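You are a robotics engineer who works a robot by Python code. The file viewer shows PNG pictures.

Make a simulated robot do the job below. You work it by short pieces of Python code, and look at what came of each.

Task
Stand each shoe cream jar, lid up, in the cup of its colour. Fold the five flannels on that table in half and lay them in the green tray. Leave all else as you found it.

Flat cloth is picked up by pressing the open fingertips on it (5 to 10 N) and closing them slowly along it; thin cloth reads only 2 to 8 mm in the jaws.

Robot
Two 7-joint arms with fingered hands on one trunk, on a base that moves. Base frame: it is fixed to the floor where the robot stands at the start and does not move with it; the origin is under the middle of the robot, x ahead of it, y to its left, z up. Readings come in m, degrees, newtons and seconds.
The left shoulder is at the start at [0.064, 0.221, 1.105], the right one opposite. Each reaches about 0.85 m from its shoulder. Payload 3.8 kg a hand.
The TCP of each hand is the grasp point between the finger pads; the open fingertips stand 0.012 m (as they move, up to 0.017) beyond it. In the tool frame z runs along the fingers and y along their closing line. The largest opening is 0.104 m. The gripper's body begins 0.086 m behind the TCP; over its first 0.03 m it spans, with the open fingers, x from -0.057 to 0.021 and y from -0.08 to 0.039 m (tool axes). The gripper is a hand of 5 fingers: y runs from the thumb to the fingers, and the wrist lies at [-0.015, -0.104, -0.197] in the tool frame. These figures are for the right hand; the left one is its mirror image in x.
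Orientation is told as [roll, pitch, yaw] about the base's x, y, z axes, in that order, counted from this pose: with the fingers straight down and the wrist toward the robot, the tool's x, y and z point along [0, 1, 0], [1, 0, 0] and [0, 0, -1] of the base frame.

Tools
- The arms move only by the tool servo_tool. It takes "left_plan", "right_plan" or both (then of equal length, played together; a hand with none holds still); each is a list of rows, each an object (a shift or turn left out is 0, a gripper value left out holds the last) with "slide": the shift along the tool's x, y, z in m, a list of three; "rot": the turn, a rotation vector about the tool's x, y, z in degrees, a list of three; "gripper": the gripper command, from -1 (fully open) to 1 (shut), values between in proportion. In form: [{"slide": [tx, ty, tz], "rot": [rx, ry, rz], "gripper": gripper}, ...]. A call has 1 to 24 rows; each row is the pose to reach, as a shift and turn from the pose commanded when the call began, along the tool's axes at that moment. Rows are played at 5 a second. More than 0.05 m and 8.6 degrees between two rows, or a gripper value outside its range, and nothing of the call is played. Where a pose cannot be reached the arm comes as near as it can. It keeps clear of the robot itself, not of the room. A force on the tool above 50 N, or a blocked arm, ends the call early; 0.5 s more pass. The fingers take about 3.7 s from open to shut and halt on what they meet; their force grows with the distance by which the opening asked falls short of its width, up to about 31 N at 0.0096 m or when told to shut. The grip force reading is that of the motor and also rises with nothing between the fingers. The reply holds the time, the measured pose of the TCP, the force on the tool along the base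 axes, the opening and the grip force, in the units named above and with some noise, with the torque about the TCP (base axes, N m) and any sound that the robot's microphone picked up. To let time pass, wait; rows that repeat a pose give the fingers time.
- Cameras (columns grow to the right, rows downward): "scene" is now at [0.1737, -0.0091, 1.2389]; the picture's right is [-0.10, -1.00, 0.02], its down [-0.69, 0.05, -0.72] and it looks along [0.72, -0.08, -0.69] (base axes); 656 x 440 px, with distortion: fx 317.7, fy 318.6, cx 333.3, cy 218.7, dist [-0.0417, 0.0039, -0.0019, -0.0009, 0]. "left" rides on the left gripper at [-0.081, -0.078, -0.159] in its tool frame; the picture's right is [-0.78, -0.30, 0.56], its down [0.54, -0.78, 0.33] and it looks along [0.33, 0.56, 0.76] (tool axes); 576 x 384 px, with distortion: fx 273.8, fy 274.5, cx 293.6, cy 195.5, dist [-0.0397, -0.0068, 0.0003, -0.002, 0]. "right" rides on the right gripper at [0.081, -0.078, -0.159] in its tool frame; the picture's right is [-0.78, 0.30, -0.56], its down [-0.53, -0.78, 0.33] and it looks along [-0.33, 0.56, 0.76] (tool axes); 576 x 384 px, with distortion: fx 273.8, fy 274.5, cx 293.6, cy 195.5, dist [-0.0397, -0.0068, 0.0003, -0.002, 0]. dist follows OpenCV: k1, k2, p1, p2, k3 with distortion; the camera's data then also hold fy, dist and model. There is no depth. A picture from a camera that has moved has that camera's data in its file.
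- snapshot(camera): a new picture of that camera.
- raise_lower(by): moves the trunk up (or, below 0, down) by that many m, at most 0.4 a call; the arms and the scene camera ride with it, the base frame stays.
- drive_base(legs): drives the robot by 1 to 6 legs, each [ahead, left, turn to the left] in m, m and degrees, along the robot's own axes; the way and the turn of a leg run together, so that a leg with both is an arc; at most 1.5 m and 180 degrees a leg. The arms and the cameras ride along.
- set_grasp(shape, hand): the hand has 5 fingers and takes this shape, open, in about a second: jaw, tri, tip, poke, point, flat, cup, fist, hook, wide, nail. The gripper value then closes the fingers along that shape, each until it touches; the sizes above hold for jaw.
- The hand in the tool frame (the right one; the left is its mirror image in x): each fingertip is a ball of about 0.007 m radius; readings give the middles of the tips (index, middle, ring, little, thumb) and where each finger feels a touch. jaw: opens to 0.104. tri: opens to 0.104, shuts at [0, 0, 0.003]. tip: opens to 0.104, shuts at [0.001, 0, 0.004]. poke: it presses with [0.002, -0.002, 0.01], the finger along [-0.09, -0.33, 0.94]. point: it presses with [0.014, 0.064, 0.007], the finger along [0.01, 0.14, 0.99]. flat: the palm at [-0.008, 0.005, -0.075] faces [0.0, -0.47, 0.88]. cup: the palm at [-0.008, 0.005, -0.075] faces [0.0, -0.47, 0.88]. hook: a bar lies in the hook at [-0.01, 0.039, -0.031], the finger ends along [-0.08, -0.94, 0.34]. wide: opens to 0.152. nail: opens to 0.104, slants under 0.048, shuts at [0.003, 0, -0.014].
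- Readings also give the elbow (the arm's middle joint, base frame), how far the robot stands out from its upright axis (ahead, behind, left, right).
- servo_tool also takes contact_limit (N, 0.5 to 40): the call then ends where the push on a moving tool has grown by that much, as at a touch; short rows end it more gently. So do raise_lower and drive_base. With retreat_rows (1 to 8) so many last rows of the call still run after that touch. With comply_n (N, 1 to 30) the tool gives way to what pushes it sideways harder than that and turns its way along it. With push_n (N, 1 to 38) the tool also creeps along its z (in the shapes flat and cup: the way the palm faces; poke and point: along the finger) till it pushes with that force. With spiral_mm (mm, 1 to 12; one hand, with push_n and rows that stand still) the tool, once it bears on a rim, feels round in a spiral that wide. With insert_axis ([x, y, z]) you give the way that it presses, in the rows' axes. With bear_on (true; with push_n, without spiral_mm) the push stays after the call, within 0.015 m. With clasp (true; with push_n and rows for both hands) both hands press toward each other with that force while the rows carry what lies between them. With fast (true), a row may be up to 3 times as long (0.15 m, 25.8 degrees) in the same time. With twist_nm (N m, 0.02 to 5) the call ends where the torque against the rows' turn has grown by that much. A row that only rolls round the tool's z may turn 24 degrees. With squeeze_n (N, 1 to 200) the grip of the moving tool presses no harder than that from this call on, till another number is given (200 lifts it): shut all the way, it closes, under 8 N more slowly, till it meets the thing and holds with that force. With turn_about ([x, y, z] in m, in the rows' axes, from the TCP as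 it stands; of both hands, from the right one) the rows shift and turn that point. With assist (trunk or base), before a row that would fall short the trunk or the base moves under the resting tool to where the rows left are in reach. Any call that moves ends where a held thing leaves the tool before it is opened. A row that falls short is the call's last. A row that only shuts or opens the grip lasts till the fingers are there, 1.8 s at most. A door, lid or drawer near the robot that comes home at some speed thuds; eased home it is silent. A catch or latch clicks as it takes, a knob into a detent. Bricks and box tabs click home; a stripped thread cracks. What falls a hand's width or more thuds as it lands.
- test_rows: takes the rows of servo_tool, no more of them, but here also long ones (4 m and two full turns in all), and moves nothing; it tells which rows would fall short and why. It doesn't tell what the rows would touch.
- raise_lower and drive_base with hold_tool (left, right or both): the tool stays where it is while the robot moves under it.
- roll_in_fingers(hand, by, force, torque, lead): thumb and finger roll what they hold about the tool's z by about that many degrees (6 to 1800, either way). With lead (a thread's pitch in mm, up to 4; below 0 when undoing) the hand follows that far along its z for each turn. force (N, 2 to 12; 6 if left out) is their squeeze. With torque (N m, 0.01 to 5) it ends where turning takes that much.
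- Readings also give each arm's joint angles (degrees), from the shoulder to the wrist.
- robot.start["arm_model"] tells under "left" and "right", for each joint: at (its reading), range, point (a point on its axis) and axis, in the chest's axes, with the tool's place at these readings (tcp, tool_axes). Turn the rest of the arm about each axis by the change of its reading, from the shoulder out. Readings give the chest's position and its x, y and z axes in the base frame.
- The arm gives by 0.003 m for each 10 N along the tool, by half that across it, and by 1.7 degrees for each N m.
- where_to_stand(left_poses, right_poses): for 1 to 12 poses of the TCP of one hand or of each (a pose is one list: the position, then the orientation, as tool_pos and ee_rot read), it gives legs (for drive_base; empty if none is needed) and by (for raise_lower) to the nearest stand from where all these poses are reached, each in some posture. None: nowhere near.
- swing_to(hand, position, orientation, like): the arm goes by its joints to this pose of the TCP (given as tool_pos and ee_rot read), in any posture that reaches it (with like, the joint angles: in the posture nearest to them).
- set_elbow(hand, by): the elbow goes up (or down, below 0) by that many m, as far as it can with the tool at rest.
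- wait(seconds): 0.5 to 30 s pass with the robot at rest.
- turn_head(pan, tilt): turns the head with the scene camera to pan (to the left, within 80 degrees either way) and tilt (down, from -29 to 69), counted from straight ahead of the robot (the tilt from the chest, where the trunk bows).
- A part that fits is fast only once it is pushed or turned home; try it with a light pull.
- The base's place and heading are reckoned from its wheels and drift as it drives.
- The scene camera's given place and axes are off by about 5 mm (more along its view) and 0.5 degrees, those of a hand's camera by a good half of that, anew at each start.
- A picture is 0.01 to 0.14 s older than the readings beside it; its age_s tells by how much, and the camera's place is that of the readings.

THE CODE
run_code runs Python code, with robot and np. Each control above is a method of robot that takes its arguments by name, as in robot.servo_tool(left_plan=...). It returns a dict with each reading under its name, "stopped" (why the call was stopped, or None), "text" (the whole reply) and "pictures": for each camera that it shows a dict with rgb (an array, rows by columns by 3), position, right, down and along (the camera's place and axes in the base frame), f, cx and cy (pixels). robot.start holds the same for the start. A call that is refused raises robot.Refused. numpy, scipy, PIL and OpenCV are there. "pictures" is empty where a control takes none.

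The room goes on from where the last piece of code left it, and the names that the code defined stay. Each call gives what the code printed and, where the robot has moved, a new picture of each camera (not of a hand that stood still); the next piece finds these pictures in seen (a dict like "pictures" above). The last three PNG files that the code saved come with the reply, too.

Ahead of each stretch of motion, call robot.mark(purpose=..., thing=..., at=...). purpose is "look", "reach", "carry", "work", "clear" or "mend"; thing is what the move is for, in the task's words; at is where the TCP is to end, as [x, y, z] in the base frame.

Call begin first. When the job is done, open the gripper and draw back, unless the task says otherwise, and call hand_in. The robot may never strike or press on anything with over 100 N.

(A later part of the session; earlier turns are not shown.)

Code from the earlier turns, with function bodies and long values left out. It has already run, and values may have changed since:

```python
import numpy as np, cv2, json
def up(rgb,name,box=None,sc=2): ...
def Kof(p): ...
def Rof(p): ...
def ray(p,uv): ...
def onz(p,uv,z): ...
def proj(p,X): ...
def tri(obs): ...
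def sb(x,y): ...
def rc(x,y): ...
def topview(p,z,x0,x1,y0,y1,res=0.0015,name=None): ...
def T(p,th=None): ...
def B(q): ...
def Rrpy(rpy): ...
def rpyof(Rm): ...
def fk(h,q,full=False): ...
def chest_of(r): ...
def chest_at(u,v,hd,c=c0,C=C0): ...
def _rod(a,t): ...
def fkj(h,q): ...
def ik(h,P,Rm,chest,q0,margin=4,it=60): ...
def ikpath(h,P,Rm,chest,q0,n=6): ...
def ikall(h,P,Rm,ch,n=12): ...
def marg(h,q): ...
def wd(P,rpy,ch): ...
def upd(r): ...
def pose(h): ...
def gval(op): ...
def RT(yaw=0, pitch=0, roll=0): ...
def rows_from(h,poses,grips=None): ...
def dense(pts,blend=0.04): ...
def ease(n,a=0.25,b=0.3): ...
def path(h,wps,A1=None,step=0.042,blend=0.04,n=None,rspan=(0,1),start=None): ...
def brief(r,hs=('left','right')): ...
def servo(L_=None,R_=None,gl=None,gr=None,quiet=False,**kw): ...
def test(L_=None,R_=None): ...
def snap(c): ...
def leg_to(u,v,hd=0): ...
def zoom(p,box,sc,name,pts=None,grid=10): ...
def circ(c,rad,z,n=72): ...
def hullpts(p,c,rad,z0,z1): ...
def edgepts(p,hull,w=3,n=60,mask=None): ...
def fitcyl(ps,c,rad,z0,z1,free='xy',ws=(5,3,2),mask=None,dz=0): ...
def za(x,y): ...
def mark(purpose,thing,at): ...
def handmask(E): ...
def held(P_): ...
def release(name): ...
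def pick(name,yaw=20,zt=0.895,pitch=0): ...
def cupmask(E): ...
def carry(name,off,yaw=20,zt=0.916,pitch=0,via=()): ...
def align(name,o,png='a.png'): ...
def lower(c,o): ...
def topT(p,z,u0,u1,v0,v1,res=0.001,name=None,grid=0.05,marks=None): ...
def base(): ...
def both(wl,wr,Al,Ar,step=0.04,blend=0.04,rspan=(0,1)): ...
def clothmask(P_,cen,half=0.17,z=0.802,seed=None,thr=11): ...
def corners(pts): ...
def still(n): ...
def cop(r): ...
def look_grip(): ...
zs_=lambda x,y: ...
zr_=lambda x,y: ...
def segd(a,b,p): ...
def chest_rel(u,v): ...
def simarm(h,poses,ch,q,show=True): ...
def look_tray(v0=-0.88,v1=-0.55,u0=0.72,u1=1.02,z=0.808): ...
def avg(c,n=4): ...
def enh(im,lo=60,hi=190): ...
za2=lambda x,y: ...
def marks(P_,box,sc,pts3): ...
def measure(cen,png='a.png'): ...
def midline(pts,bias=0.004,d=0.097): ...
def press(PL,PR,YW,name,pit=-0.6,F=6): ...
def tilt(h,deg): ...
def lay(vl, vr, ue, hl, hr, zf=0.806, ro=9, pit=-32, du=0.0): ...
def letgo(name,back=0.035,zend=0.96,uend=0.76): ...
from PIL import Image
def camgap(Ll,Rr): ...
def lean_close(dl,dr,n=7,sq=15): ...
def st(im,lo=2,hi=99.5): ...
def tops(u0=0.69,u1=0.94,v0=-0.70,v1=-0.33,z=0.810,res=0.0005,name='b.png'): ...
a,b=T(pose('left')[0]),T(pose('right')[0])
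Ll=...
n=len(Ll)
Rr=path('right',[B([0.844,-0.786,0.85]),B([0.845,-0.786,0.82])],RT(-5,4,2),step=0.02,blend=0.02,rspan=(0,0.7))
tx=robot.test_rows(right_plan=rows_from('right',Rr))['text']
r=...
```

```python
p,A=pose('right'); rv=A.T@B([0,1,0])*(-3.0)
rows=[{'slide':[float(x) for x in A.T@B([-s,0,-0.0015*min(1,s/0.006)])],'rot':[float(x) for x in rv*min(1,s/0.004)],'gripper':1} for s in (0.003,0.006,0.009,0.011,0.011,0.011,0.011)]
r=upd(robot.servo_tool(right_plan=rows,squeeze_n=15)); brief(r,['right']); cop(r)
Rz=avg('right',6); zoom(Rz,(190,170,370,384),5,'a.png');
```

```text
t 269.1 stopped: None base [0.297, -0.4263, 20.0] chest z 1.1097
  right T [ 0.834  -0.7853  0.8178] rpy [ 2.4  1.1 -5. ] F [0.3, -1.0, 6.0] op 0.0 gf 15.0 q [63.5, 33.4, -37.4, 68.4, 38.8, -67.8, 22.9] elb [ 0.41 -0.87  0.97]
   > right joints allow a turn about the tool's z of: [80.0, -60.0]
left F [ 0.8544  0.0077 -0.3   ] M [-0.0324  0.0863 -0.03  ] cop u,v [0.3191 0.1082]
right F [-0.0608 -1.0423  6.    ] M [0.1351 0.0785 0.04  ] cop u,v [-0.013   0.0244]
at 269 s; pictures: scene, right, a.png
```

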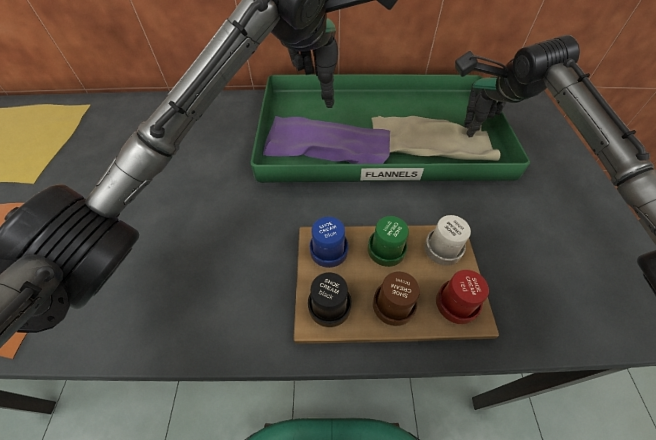

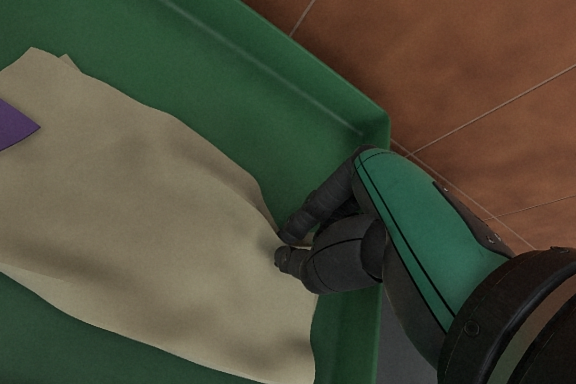

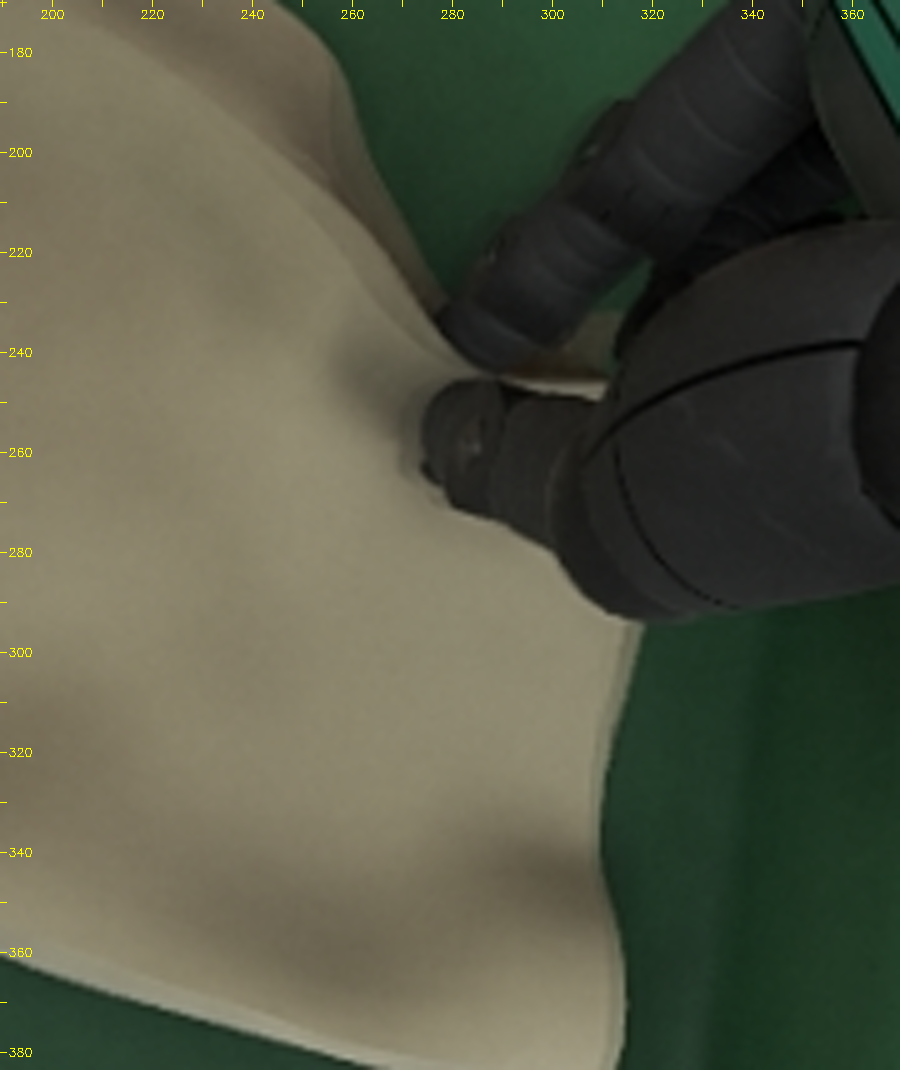

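```python
mark("mend","cream flannel",B([0.795,-0.785,0.868]))
Rr=path('right',[B([0.831,-0.785,0.835]),B([0.815,-0.785,0.855]),B([0.795,-0.785,0.868])],RT(-5,0,2),step=0.014,blend=0.015)
r=servo(None,Rr)
Lz,Sz,Rz=avg('left',6),avg('scene',6),avg('right',6); zoom(Rz,(150,150,370,384),4,'a.png'); zoom(Sz,(360,90,530,180),7,'c.png');
```

```text
t 271.2 stopped: None base [0.297, -0.4263, 20.0] chest z 1.1096
  right T [ 0.7945 -0.7857  0.8643] rpy [ 1.8  0.  -5.1] F [0.3, -0.4, 0.3] op 0.0 gf 15.1 q [59.8, 40.6, -34.3, 85.1, 39.9, -75.9, 28.2] elb [ 0.39 -0.9   0.97]
   > right joints allow a turn about the tool's z of: [100.0, -80.0]
at 271 s; pictures: scene, right, a.png, c.png
```

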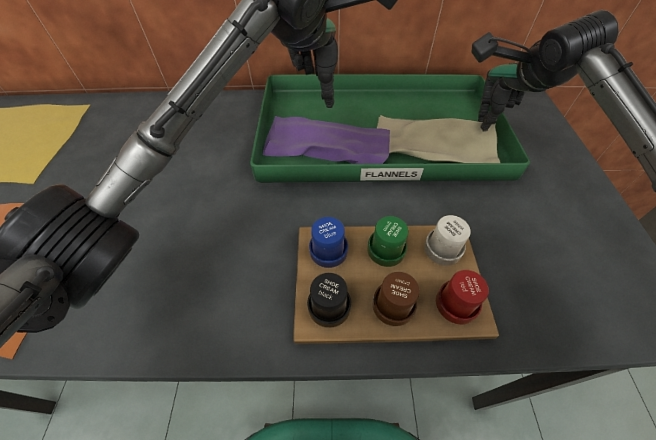

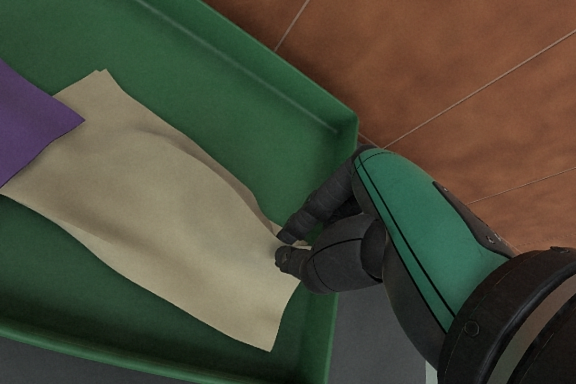

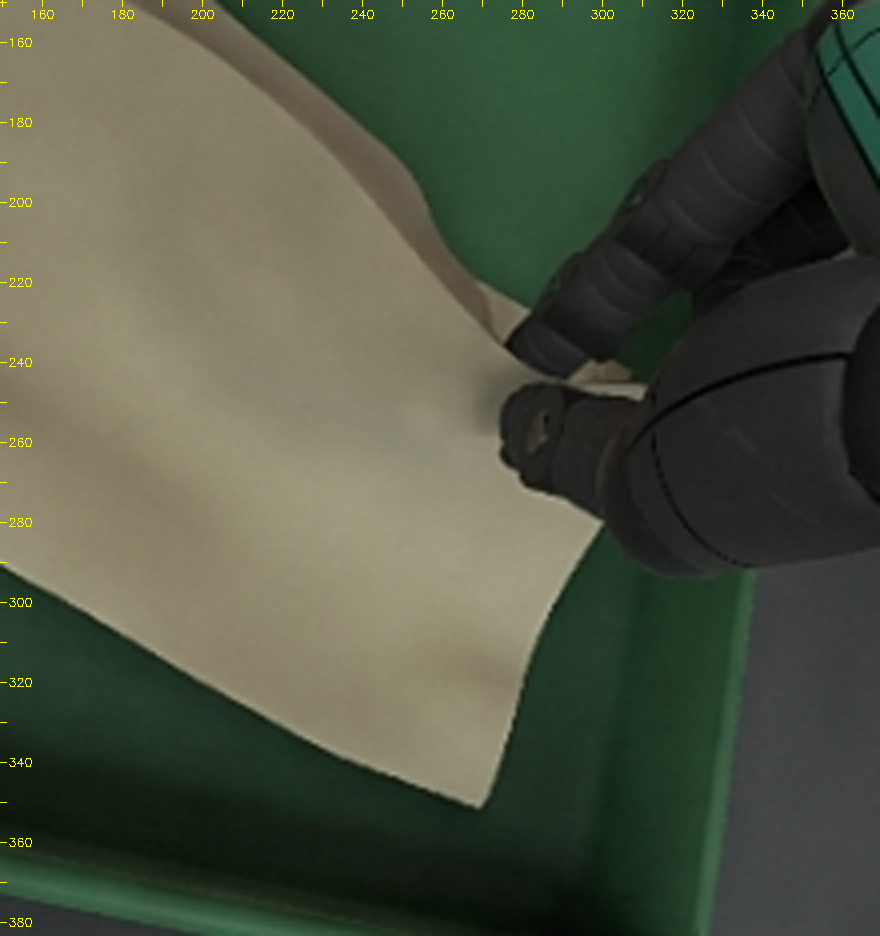

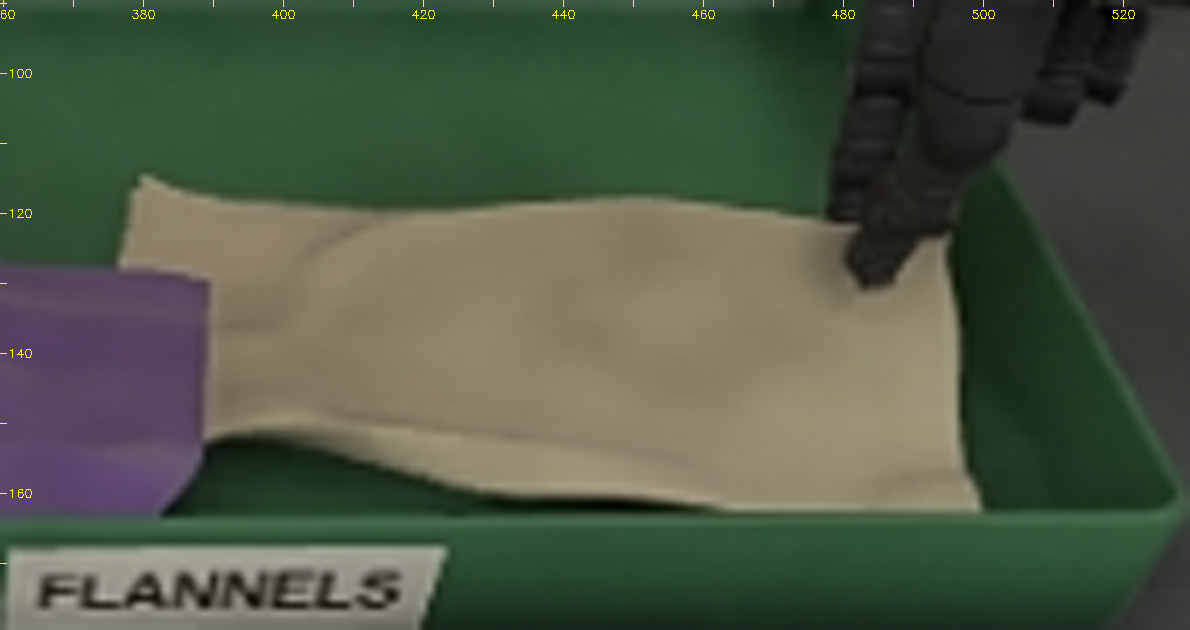

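```python
for nm,uv,z in [('bottom edge',(270,220),0.808),('bottom edge',(282,227),0.808),('bottom corner?',(303,240),0.808),('bottom corner?',(307,244),0.808),('fold right end',(270,351),0.812),('fold mid',(180,308),0.812),('left corners',(105,69),0.81),('left corners',(96,70),0.81)]:
    print(nm,T(onz(Rz,uv,z)))
Image.fromarray(enh(zoom(Rz,(240,190,330,290),10,None),40,190)).save('a.png')
tops(v0=-0.87,v1=-0.52,res=0.0005)
```

```text
bottom edge [ 0.835  -0.7883  0.808 ]
bottom edge [ 0.834  -0.8021  0.808 ]
bottom corner? [ 0.8315 -0.8277  0.808 ]
bottom corner? [ 0.8295 -0.8332  0.808 ]
fold right end [ 0.7311 -0.8192  0.812 ]
fold mid [ 0.7408 -0.7422  0.812 ]
left corners [ 0.8897 -0.6082  0.81  ]
left corners [ 0.8843 -0.6041  0.81  ]
at 271 s; pictures: a.png, b.png
```

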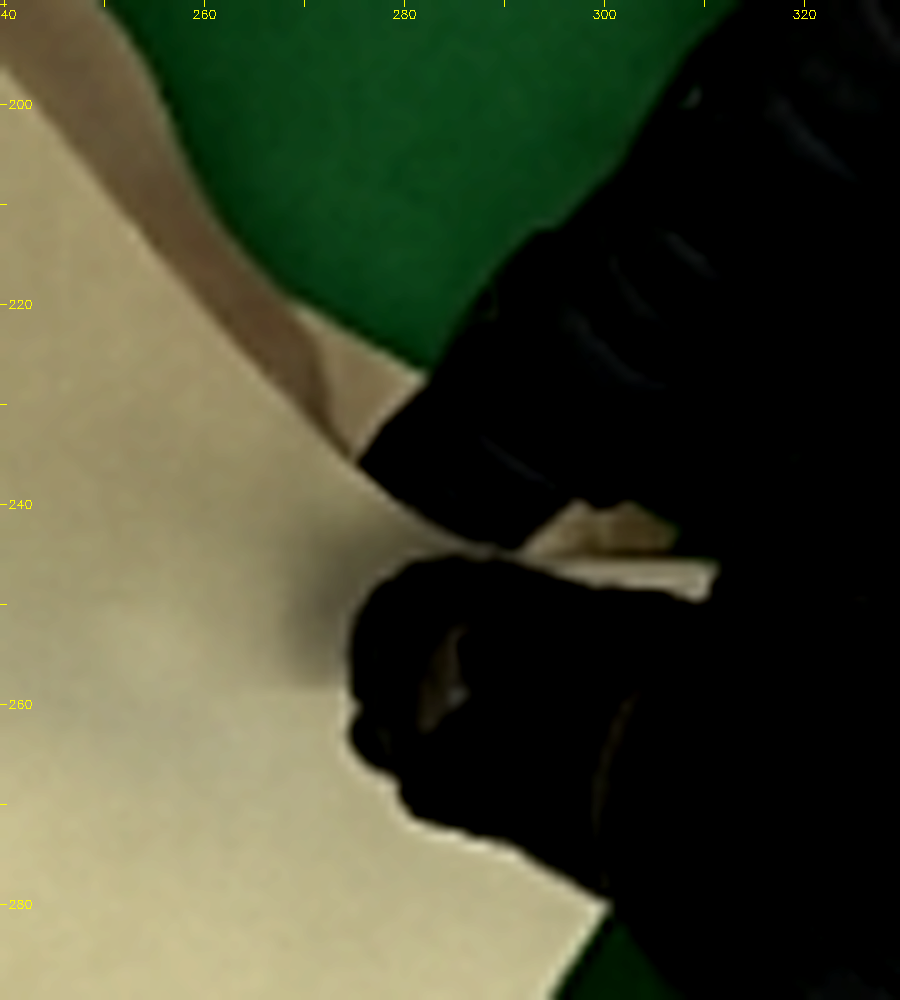

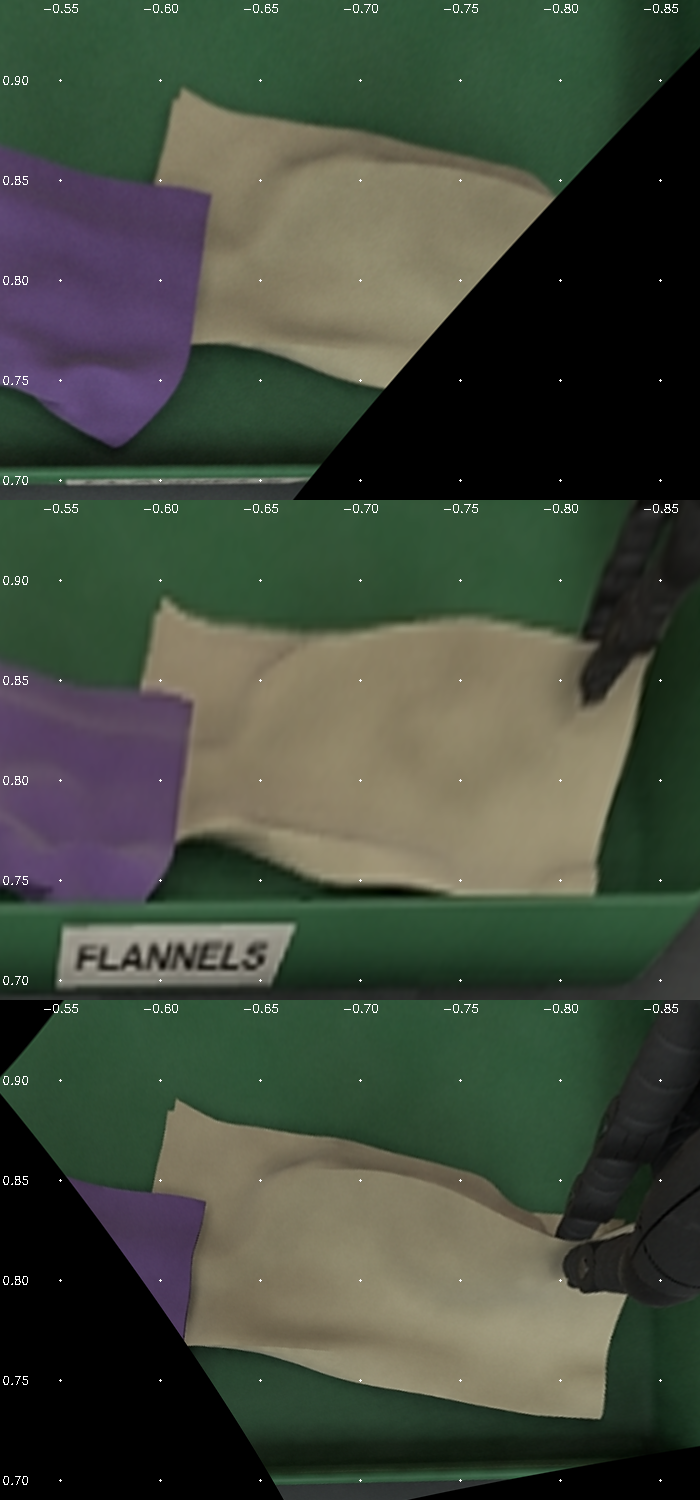

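```python
mark("mend","cream flannel",B([0.816,-0.795,0.819]))
A=RT(-7,0.5,2)
Rr=path('right',[B([0.788,-0.789,0.852]),B([0.792,-0.792,0.835]),B([0.797,-0.792,0.8205])],A,step=0.012,blend=0.012)
r=servo(None,Rr,quiet=True)
p,A=pose('right'); n=7
Rr=[(p+B([0.018*(i+1)/n,-0.002*(i+1)/n,0]),A) for i in range(n)]
r=servo(None,Rr,gr=[gval(0.036*(i+1)/n) for i in range(n)],push_n=3); cop(r)
Lz,Sz,Rz=avg('left',6),avg('scene',6),avg('right',6); zoom(Rz,(150,150,370,384),4,'a.png'); tops(v0=-0.87,v1=-0.52,res=0.0005)
```

```text
t 274.7 stopped: None base [0.297, -0.4263, 20.0] chest z 1.1096
  right T [ 0.8157 -0.7934  0.8197] rpy [ 2.2  0.6 -6.7] F [-0.1, -0.7, 0.3] op 0.0362 gf 0.1 q [59.5, 36.8, -35.4, 75.8, 37.6, -69.7, 26.5] elb [ 0.4  -0.88  0.96]
   > right joints allow a turn about the tool's z of: [90.0, -70.0]
left F [ 0.8886  0.1017 -0.3   ] M [-0.029   0.0957 -0.04  ] cop u,v [0.3516 0.1002]
right F [-0.3338 -0.6234  0.3   ] M [ 0.0914 -0.0121  0.04  ] cop u,v [0.0524 0.3275]
at 275 s; pictures: scene, right, a.png, b.png
```

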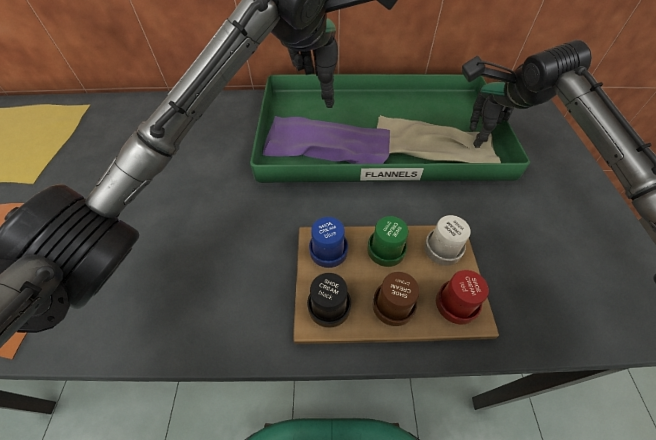

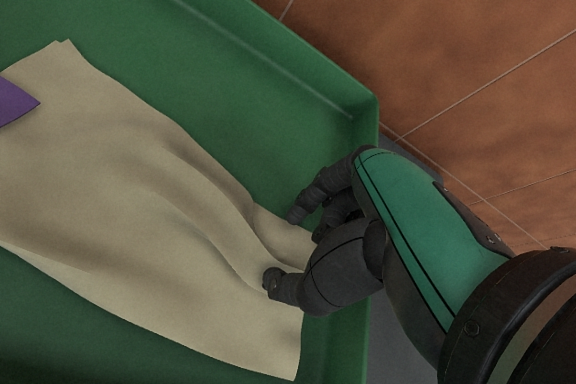

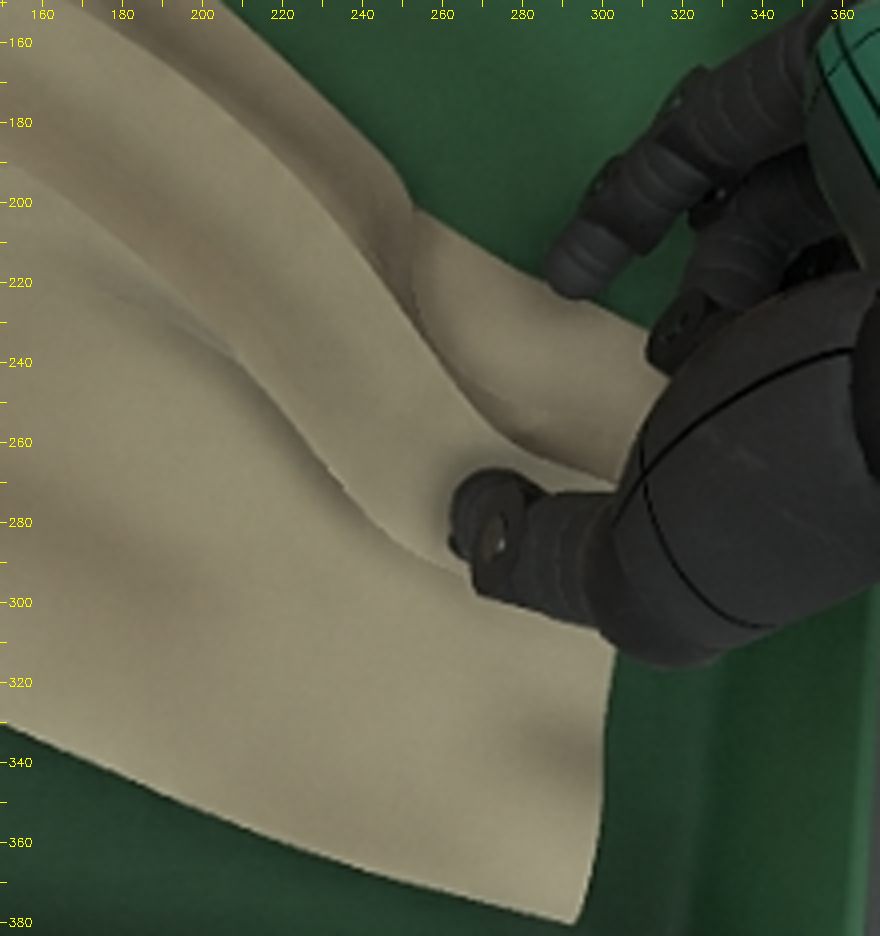

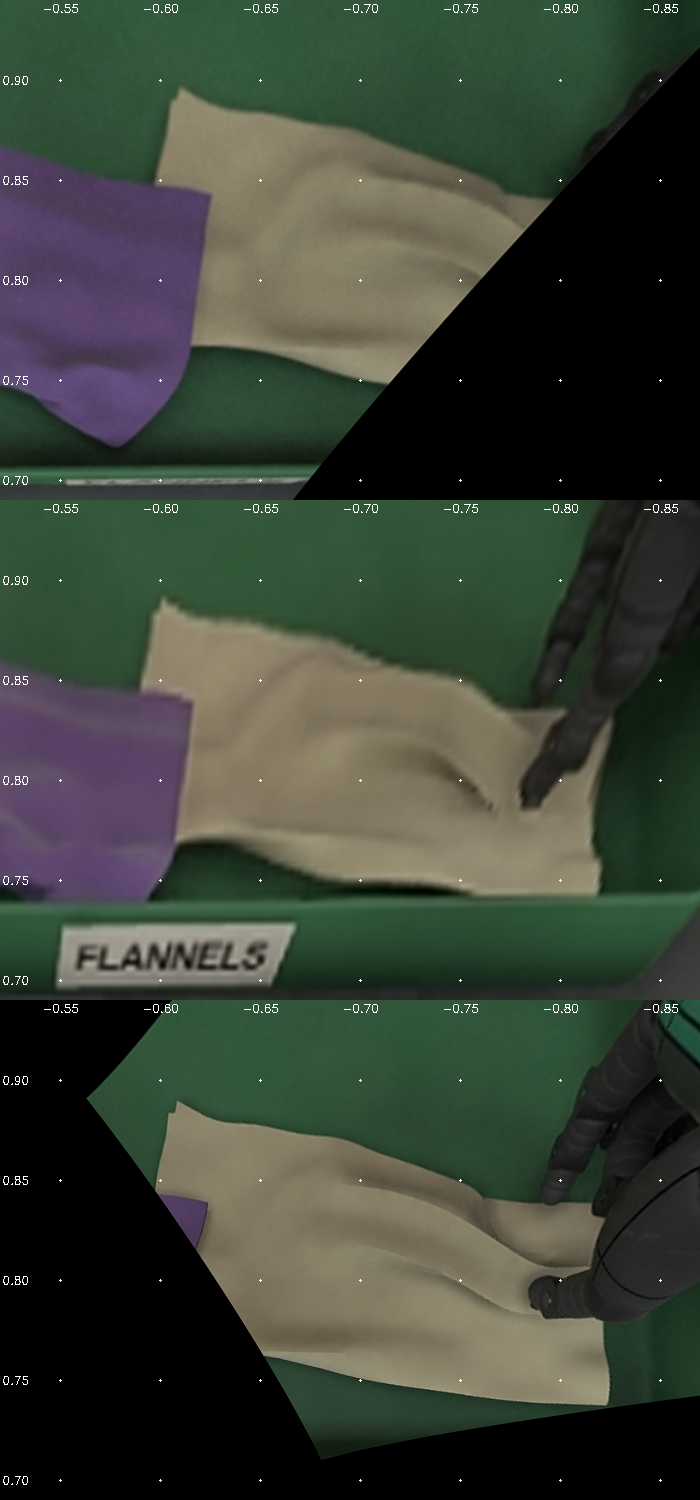

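```python
p,A=pose('right')
rows=[{'slide':[float(x) for x in A.T@B([-s,0.1*s,-0.0012])],'rot':[0,0,0],'gripper':1} for s in (0.003,0.006,0.009,0.012,0.015,0.017,0.017,0.017)]
r=upd(robot.servo_tool(right_plan=rows,squeeze_n=15)); brief(r,['right']); cop(r)
Rz=avg('right',6); zoom(Rz,(190,170,370,384),5,'a.png');
```

```text
t 276.7 stopped: None base [0.297, -0.4263, 20.0] chest z 1.1097
  right T [ 0.7982 -0.7916  0.8196] rpy [ 2.2  0.5 -6.7] F [-0.4, -0.5, 2.1] op 0.0 gf 10.6 q [56.4, 39.3, -34.6, 81.5, 37.6, -71.0, 28.8] elb [ 0.38 -0.89  0.95]
   > right joints allow a turn about the tool's z of: [90.0, -80.0]
left F [ 0.7947  0.1359 -0.3   ] M [-0.0324  0.0863 -0.03  ] cop u,v [0.3169 0.1129]
right F [-0.5471 -0.3327  2.1   ] M [0.0957 0.029  0.03  ] cop u,v [-0.0109  0.0473]
at 277 s; pictures: scene, right, a.png
```

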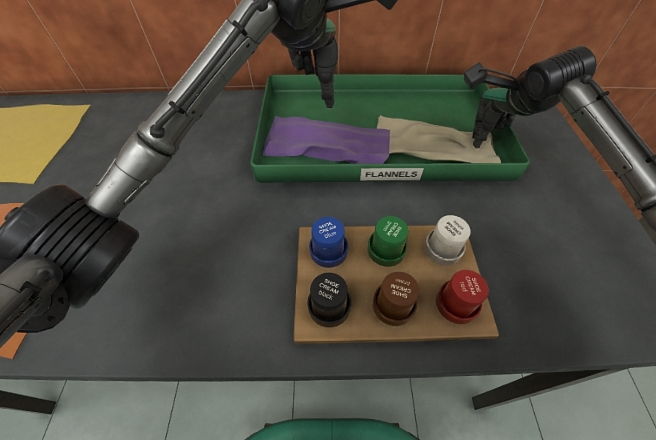

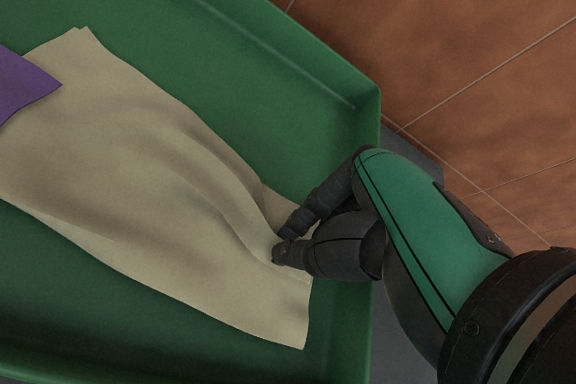

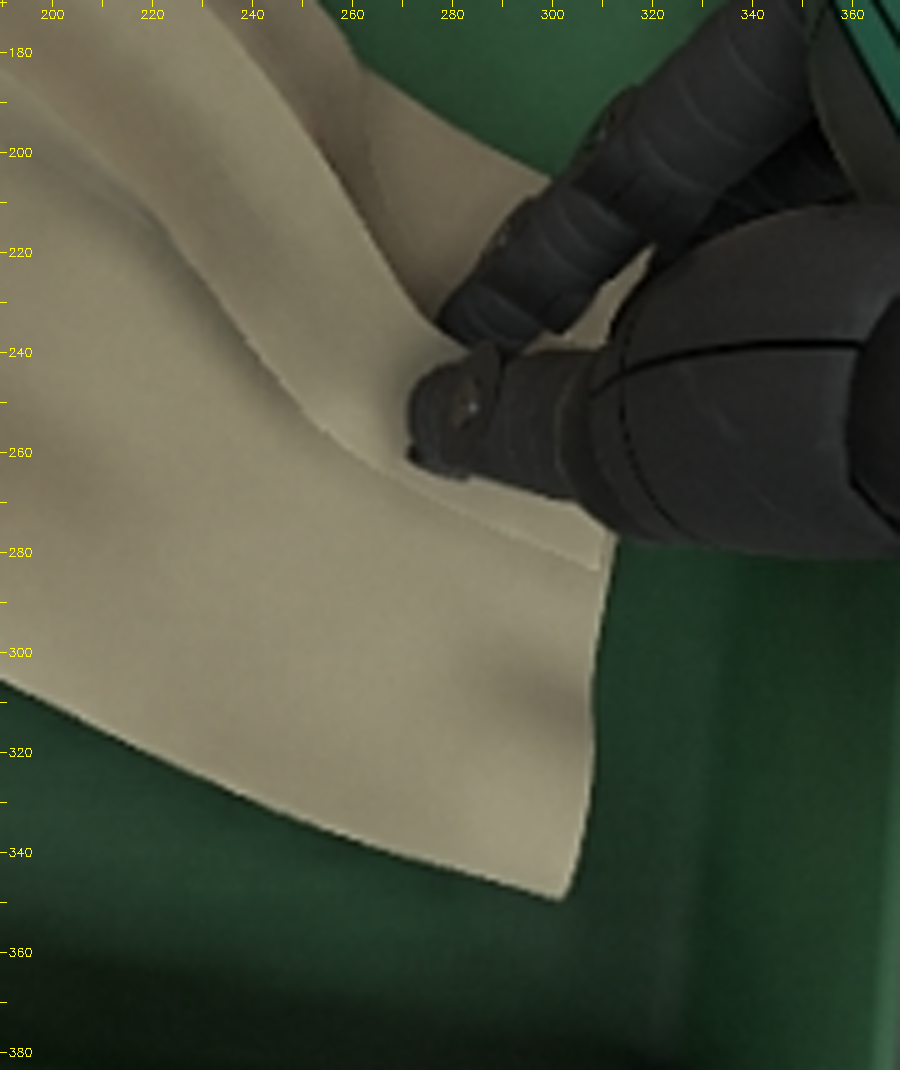

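```python
mark("mend","cream flannel",B([0.76,-0.79,0.88]))
Rr=path('right',[B([0.797,-0.791,0.84]),B([0.782,-0.79,0.865]),B([0.76,-0.79,0.88])],RT(-7,0,2),step=0.016,blend=0.015)
r=servo(None,Rr)
Lz,Sz,Rz=avg('left',6),avg('scene',6),avg('right',6); zoom(Rz,(150,130,370,364),4,'a.png'); zoom(Sz,(360,90,530,180),7,'c.png');
```

```text
t 278.5 stopped: None base [0.297, -0.4263, 20.0] chest z 1.1096
  right T [ 0.7598 -0.7902  0.8788] rpy [ 1.7  0.3 -6.8] F [0.2, -0.3, 0.4] op 0.0 gf 14.9 q [55.5, 45.1, -30.9, 95.1, 40.5, -80.6, 32.5] elb [ 0.37 -0.92  0.97]
   > right joints allow a turn about the tool's z of: [120.0, -100.0]
at 279 s; pictures: scene, right, a.png, c.png
```

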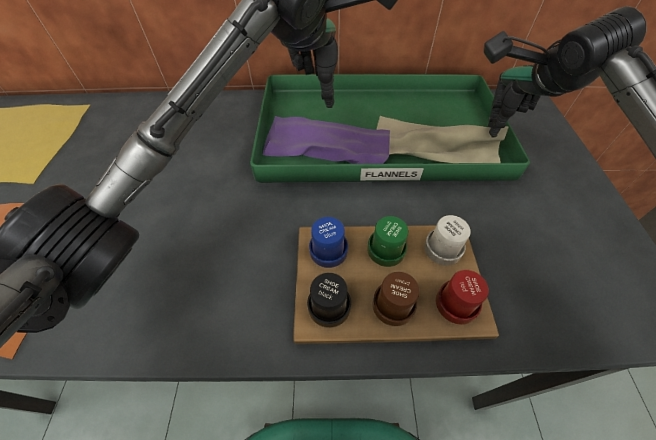

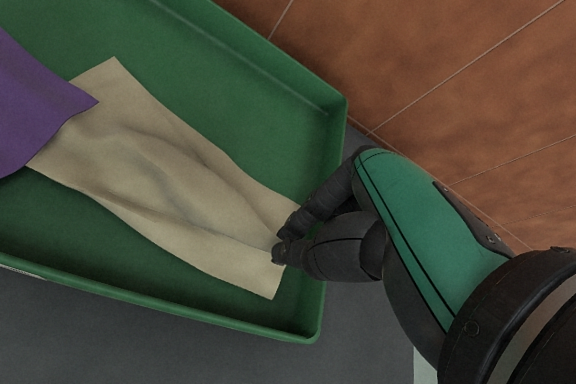

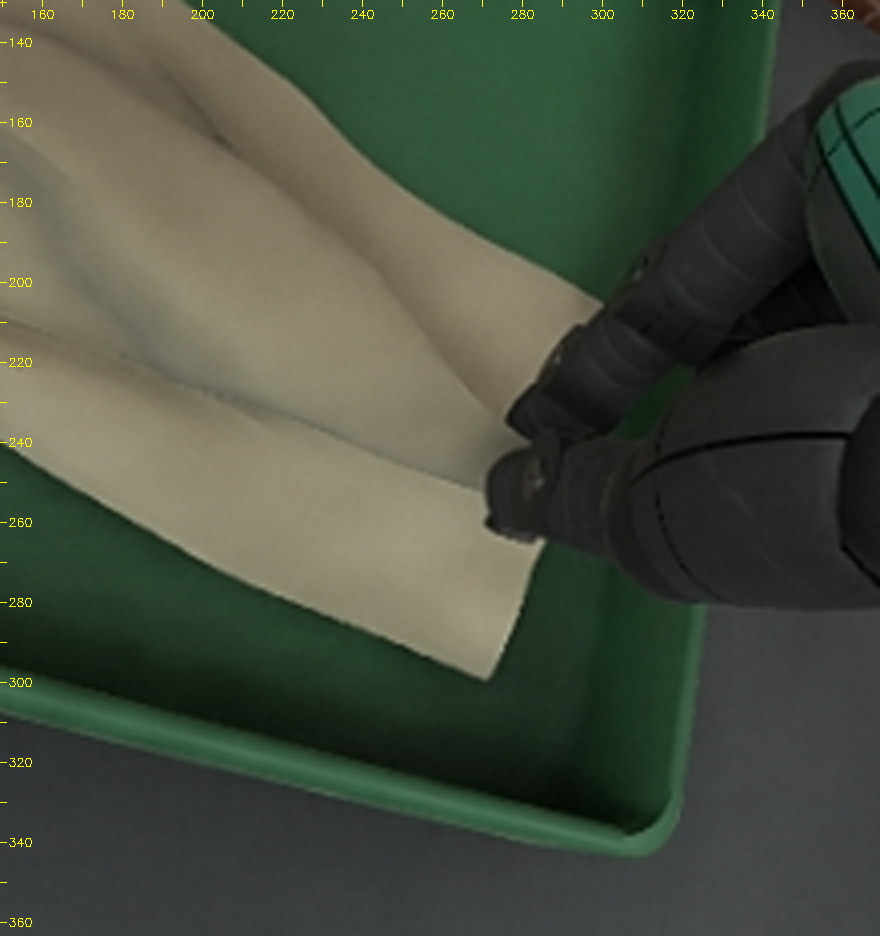

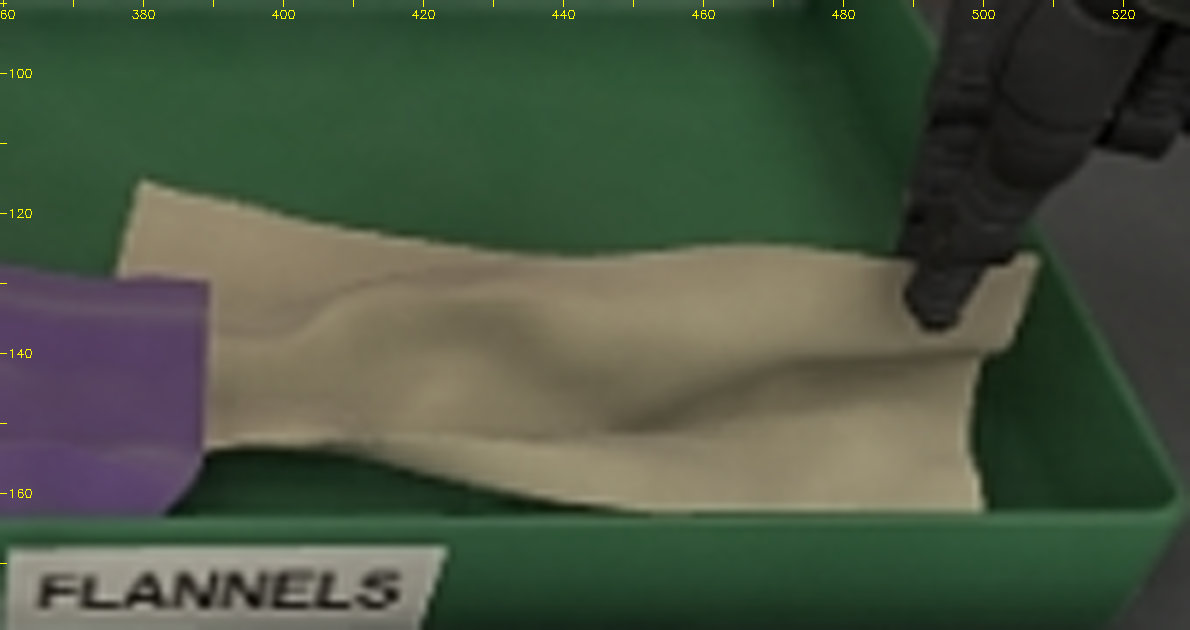

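```python
mark("mend","cream flannel",B([0.70,-0.785,0.90]))
Rr=path('right',[B([0.745,-0.789,0.908]),B([0.72,-0.787,0.912]),B([0.70,-0.785,0.903])],RT(-9,0,2),step=0.016,blend=0.015)
r=servo(None,Rr)
Lz,Sz,Rz=avg('left',6),avg('scene',6),avg('right',6); zoom(Rz,(100,60,370,330),4,'a.png'); zoom(Sz,(360,90,550,190),6,'c.png'); tops(v0=-0.87,v1=-0.52,u0=0.66,u1=0.91,res=0.0005)
```

```text
t 280.4 stopped: None base [0.297, -0.4263, 20.0] chest z 1.1096
  right T [ 0.7008 -0.7854  0.9033] rpy [ 2.1 -0.3 -8.9] F [-0.2, -0.5, 0.3] op 0.0 gf 15.1 q [48.3, 52.6, -25.5, 111.2, 42.9, -86.3, 40.9] elb [ 0.33 -0.95  0.97]
   > right joints allow a turn about the tool's z of: [140.0, -190.0]
at 280 s; pictures: scene, right, a.png, c.png, b.png
```

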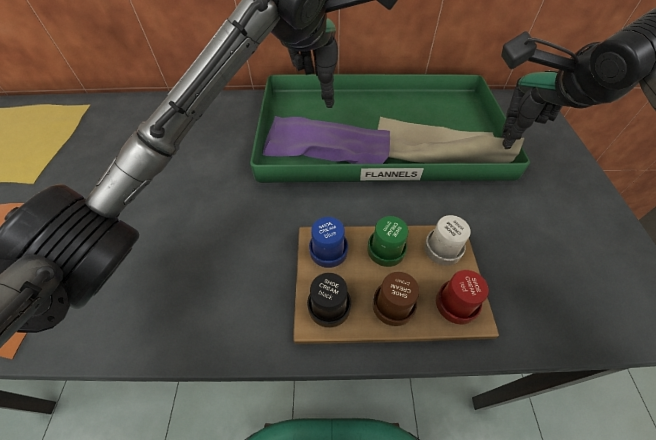

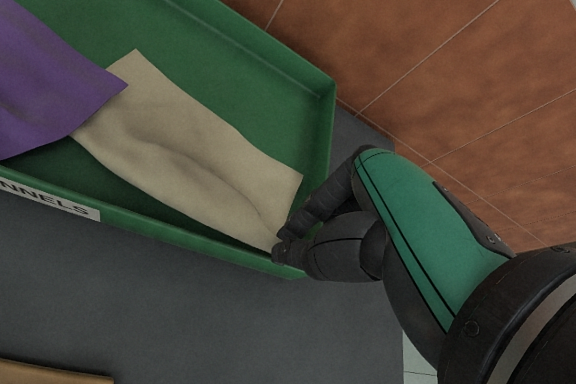

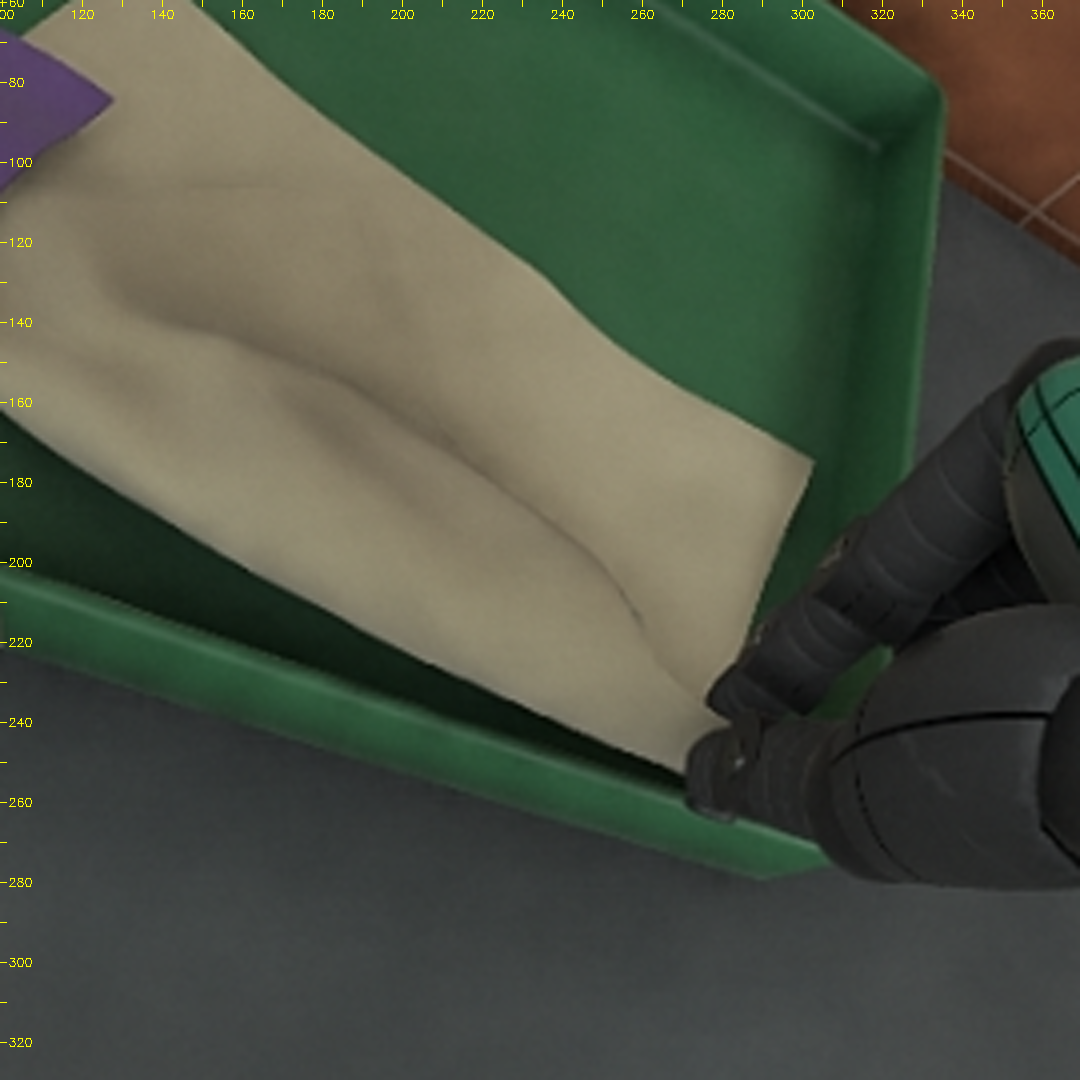

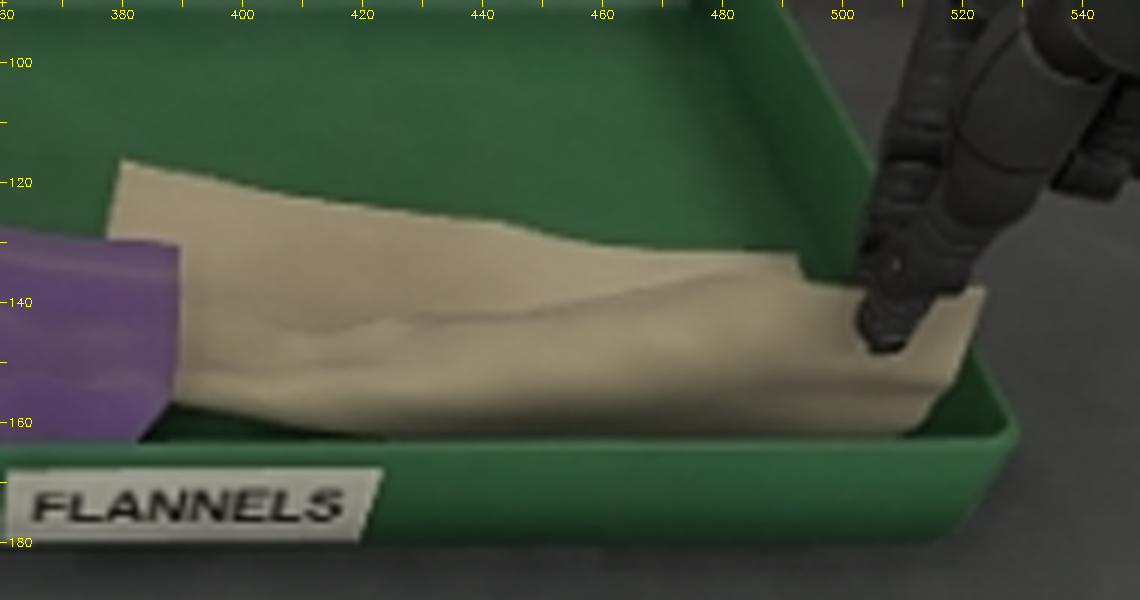

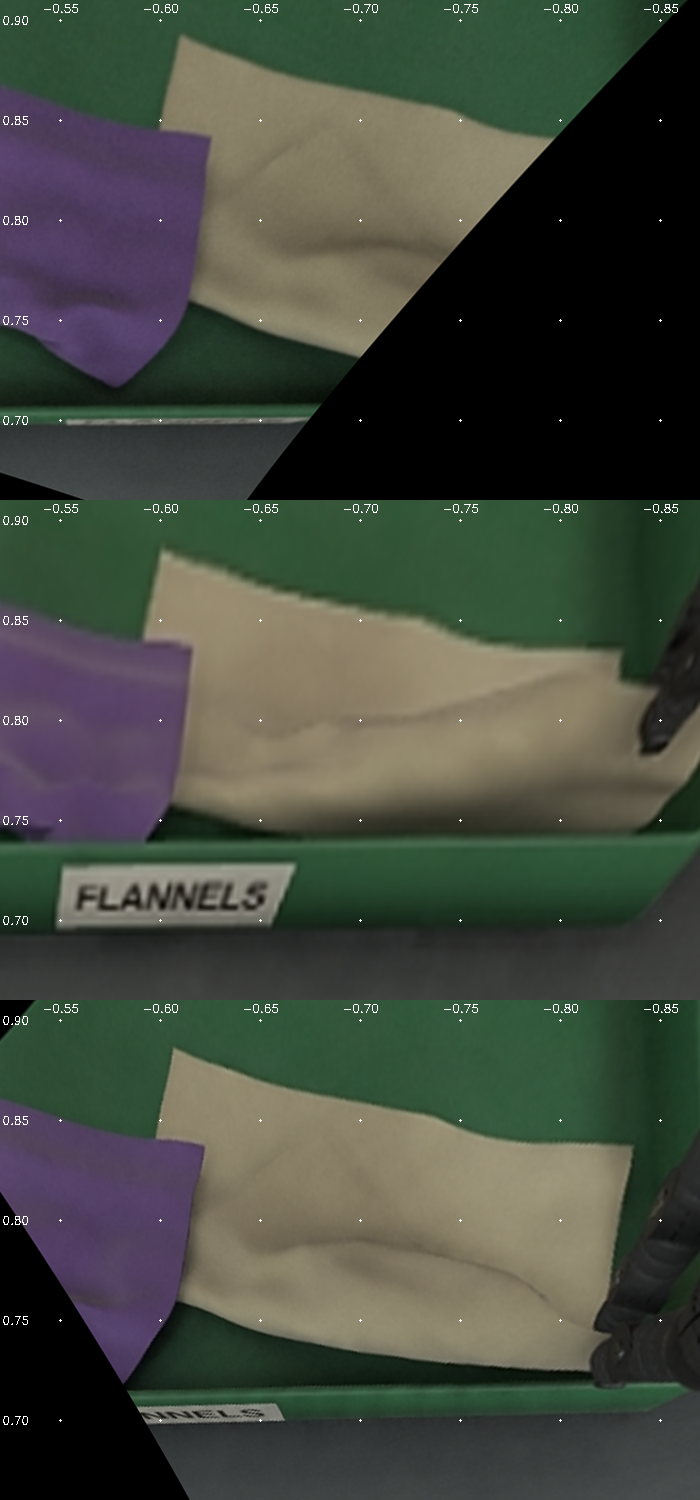

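```python
Lz,Sz,Rz=avg('left',12),avg('scene',12),avg('right',12)
def gray(im,lo,hi):
    g=im.astype(float).mean(2); return np.repeat(np.clip((g-lo)*255/(hi-lo),0,255).astype(np.uint8)[...,None],3,2)
a=topT(Lz,0.812,0.72,0.90,-0.85,-0.57,res=0.0003,marks=[]); b=topT(Rz,0.812,0.72,0.90,-0.85,-0.57,res=0.0003,marks=[])
Image.fromarray(np.vstack([gray(a,90,145),gray(b,90,150)])).save('a.png')
```

```text
at 280 s; pictures: a.png
```

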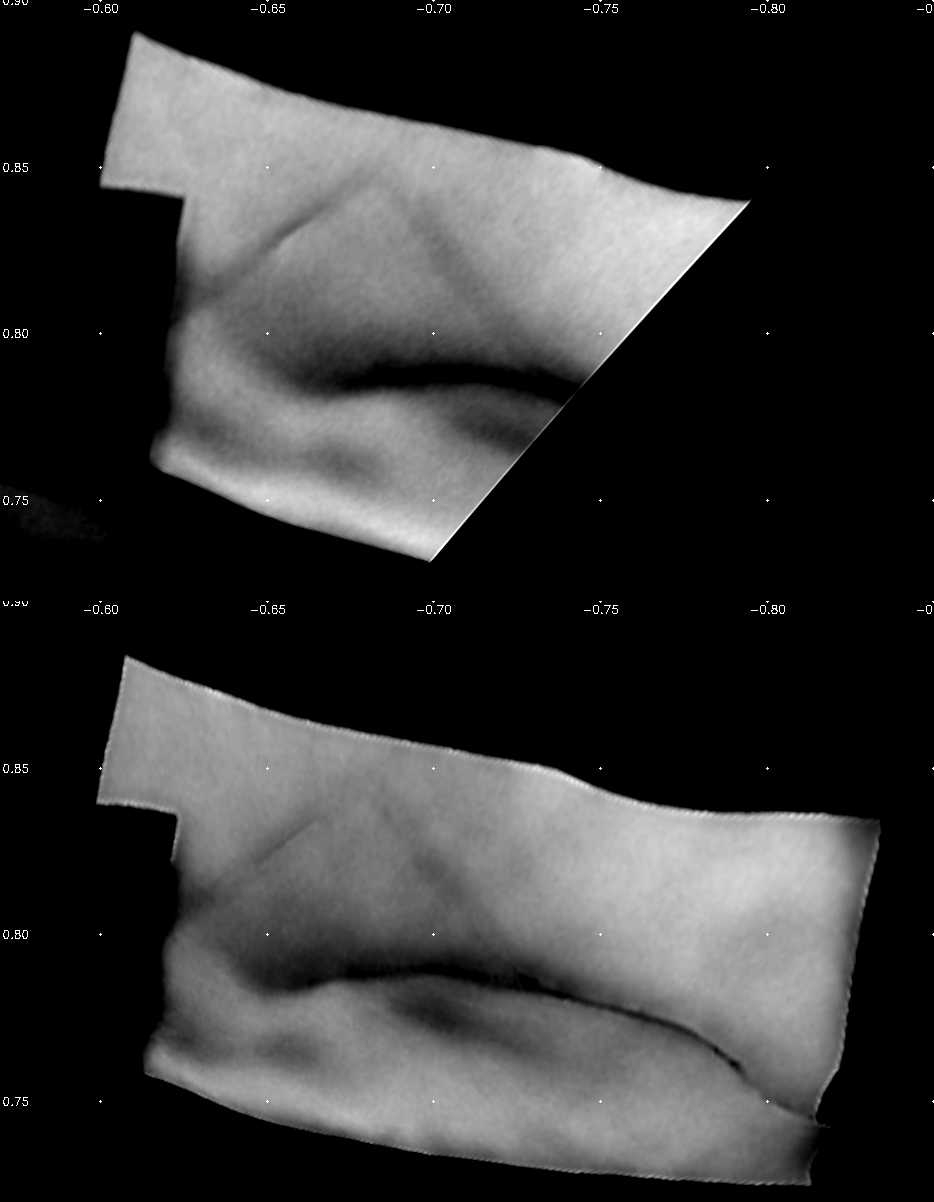

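```python
mark("mend","cream flannel",B([0.806,-0.798,0.823]))
Rr=path('right',[B([0.70,-0.783,0.882]),B([0.735,-0.783,0.885]),B([0.785,-0.79,0.868]),B([0.816,-0.797,0.843]),B([0.815,-0.798,0.834]),B([0.806,-0.798,0.823])],RT(-7,-18,2),step=0.016,blend=0.012,rspan=(0.1,0.8))
print(len(Rr))
r=servo(None,Rr)
Lz,Sz,Rz=avg('left',10),avg('scene',6),avg('right',10)
def cream_view():
    a=topT(Lz,0.812,0.70,0.91,-0.86,-0.57,res=0.00035,marks=[]); b=topT(Rz,0.812,0.70,0.91,-0.86,-0.57,res=0.00035,marks=[])
    Image.fromarray(np.vstack([gray(a,70,150),gray(b,70,155)])).save('a.png'); zoom(Sz,(360,90,550,190),6,'c.png')
cream_view()
```

```text
14
t 283.7 stopped: None base [0.297, -0.4263, 20.0] chest z 1.1093
  right T [ 0.8056 -0.798   0.8226] rpy [  2.1 -17.8  -7.2] F [-0.3, -0.4, 0.5] op 0.0 gf 15.1 q [44.2, 44.5, -31.5, 93.3, 22.9, -54.4, 39.7] elb [ 0.34 -0.92  0.93]
   > right joints allow a turn about the tool's z of: [130.0, -110.0]
at 284 s; pictures: scene, right, a.png, c.png
```

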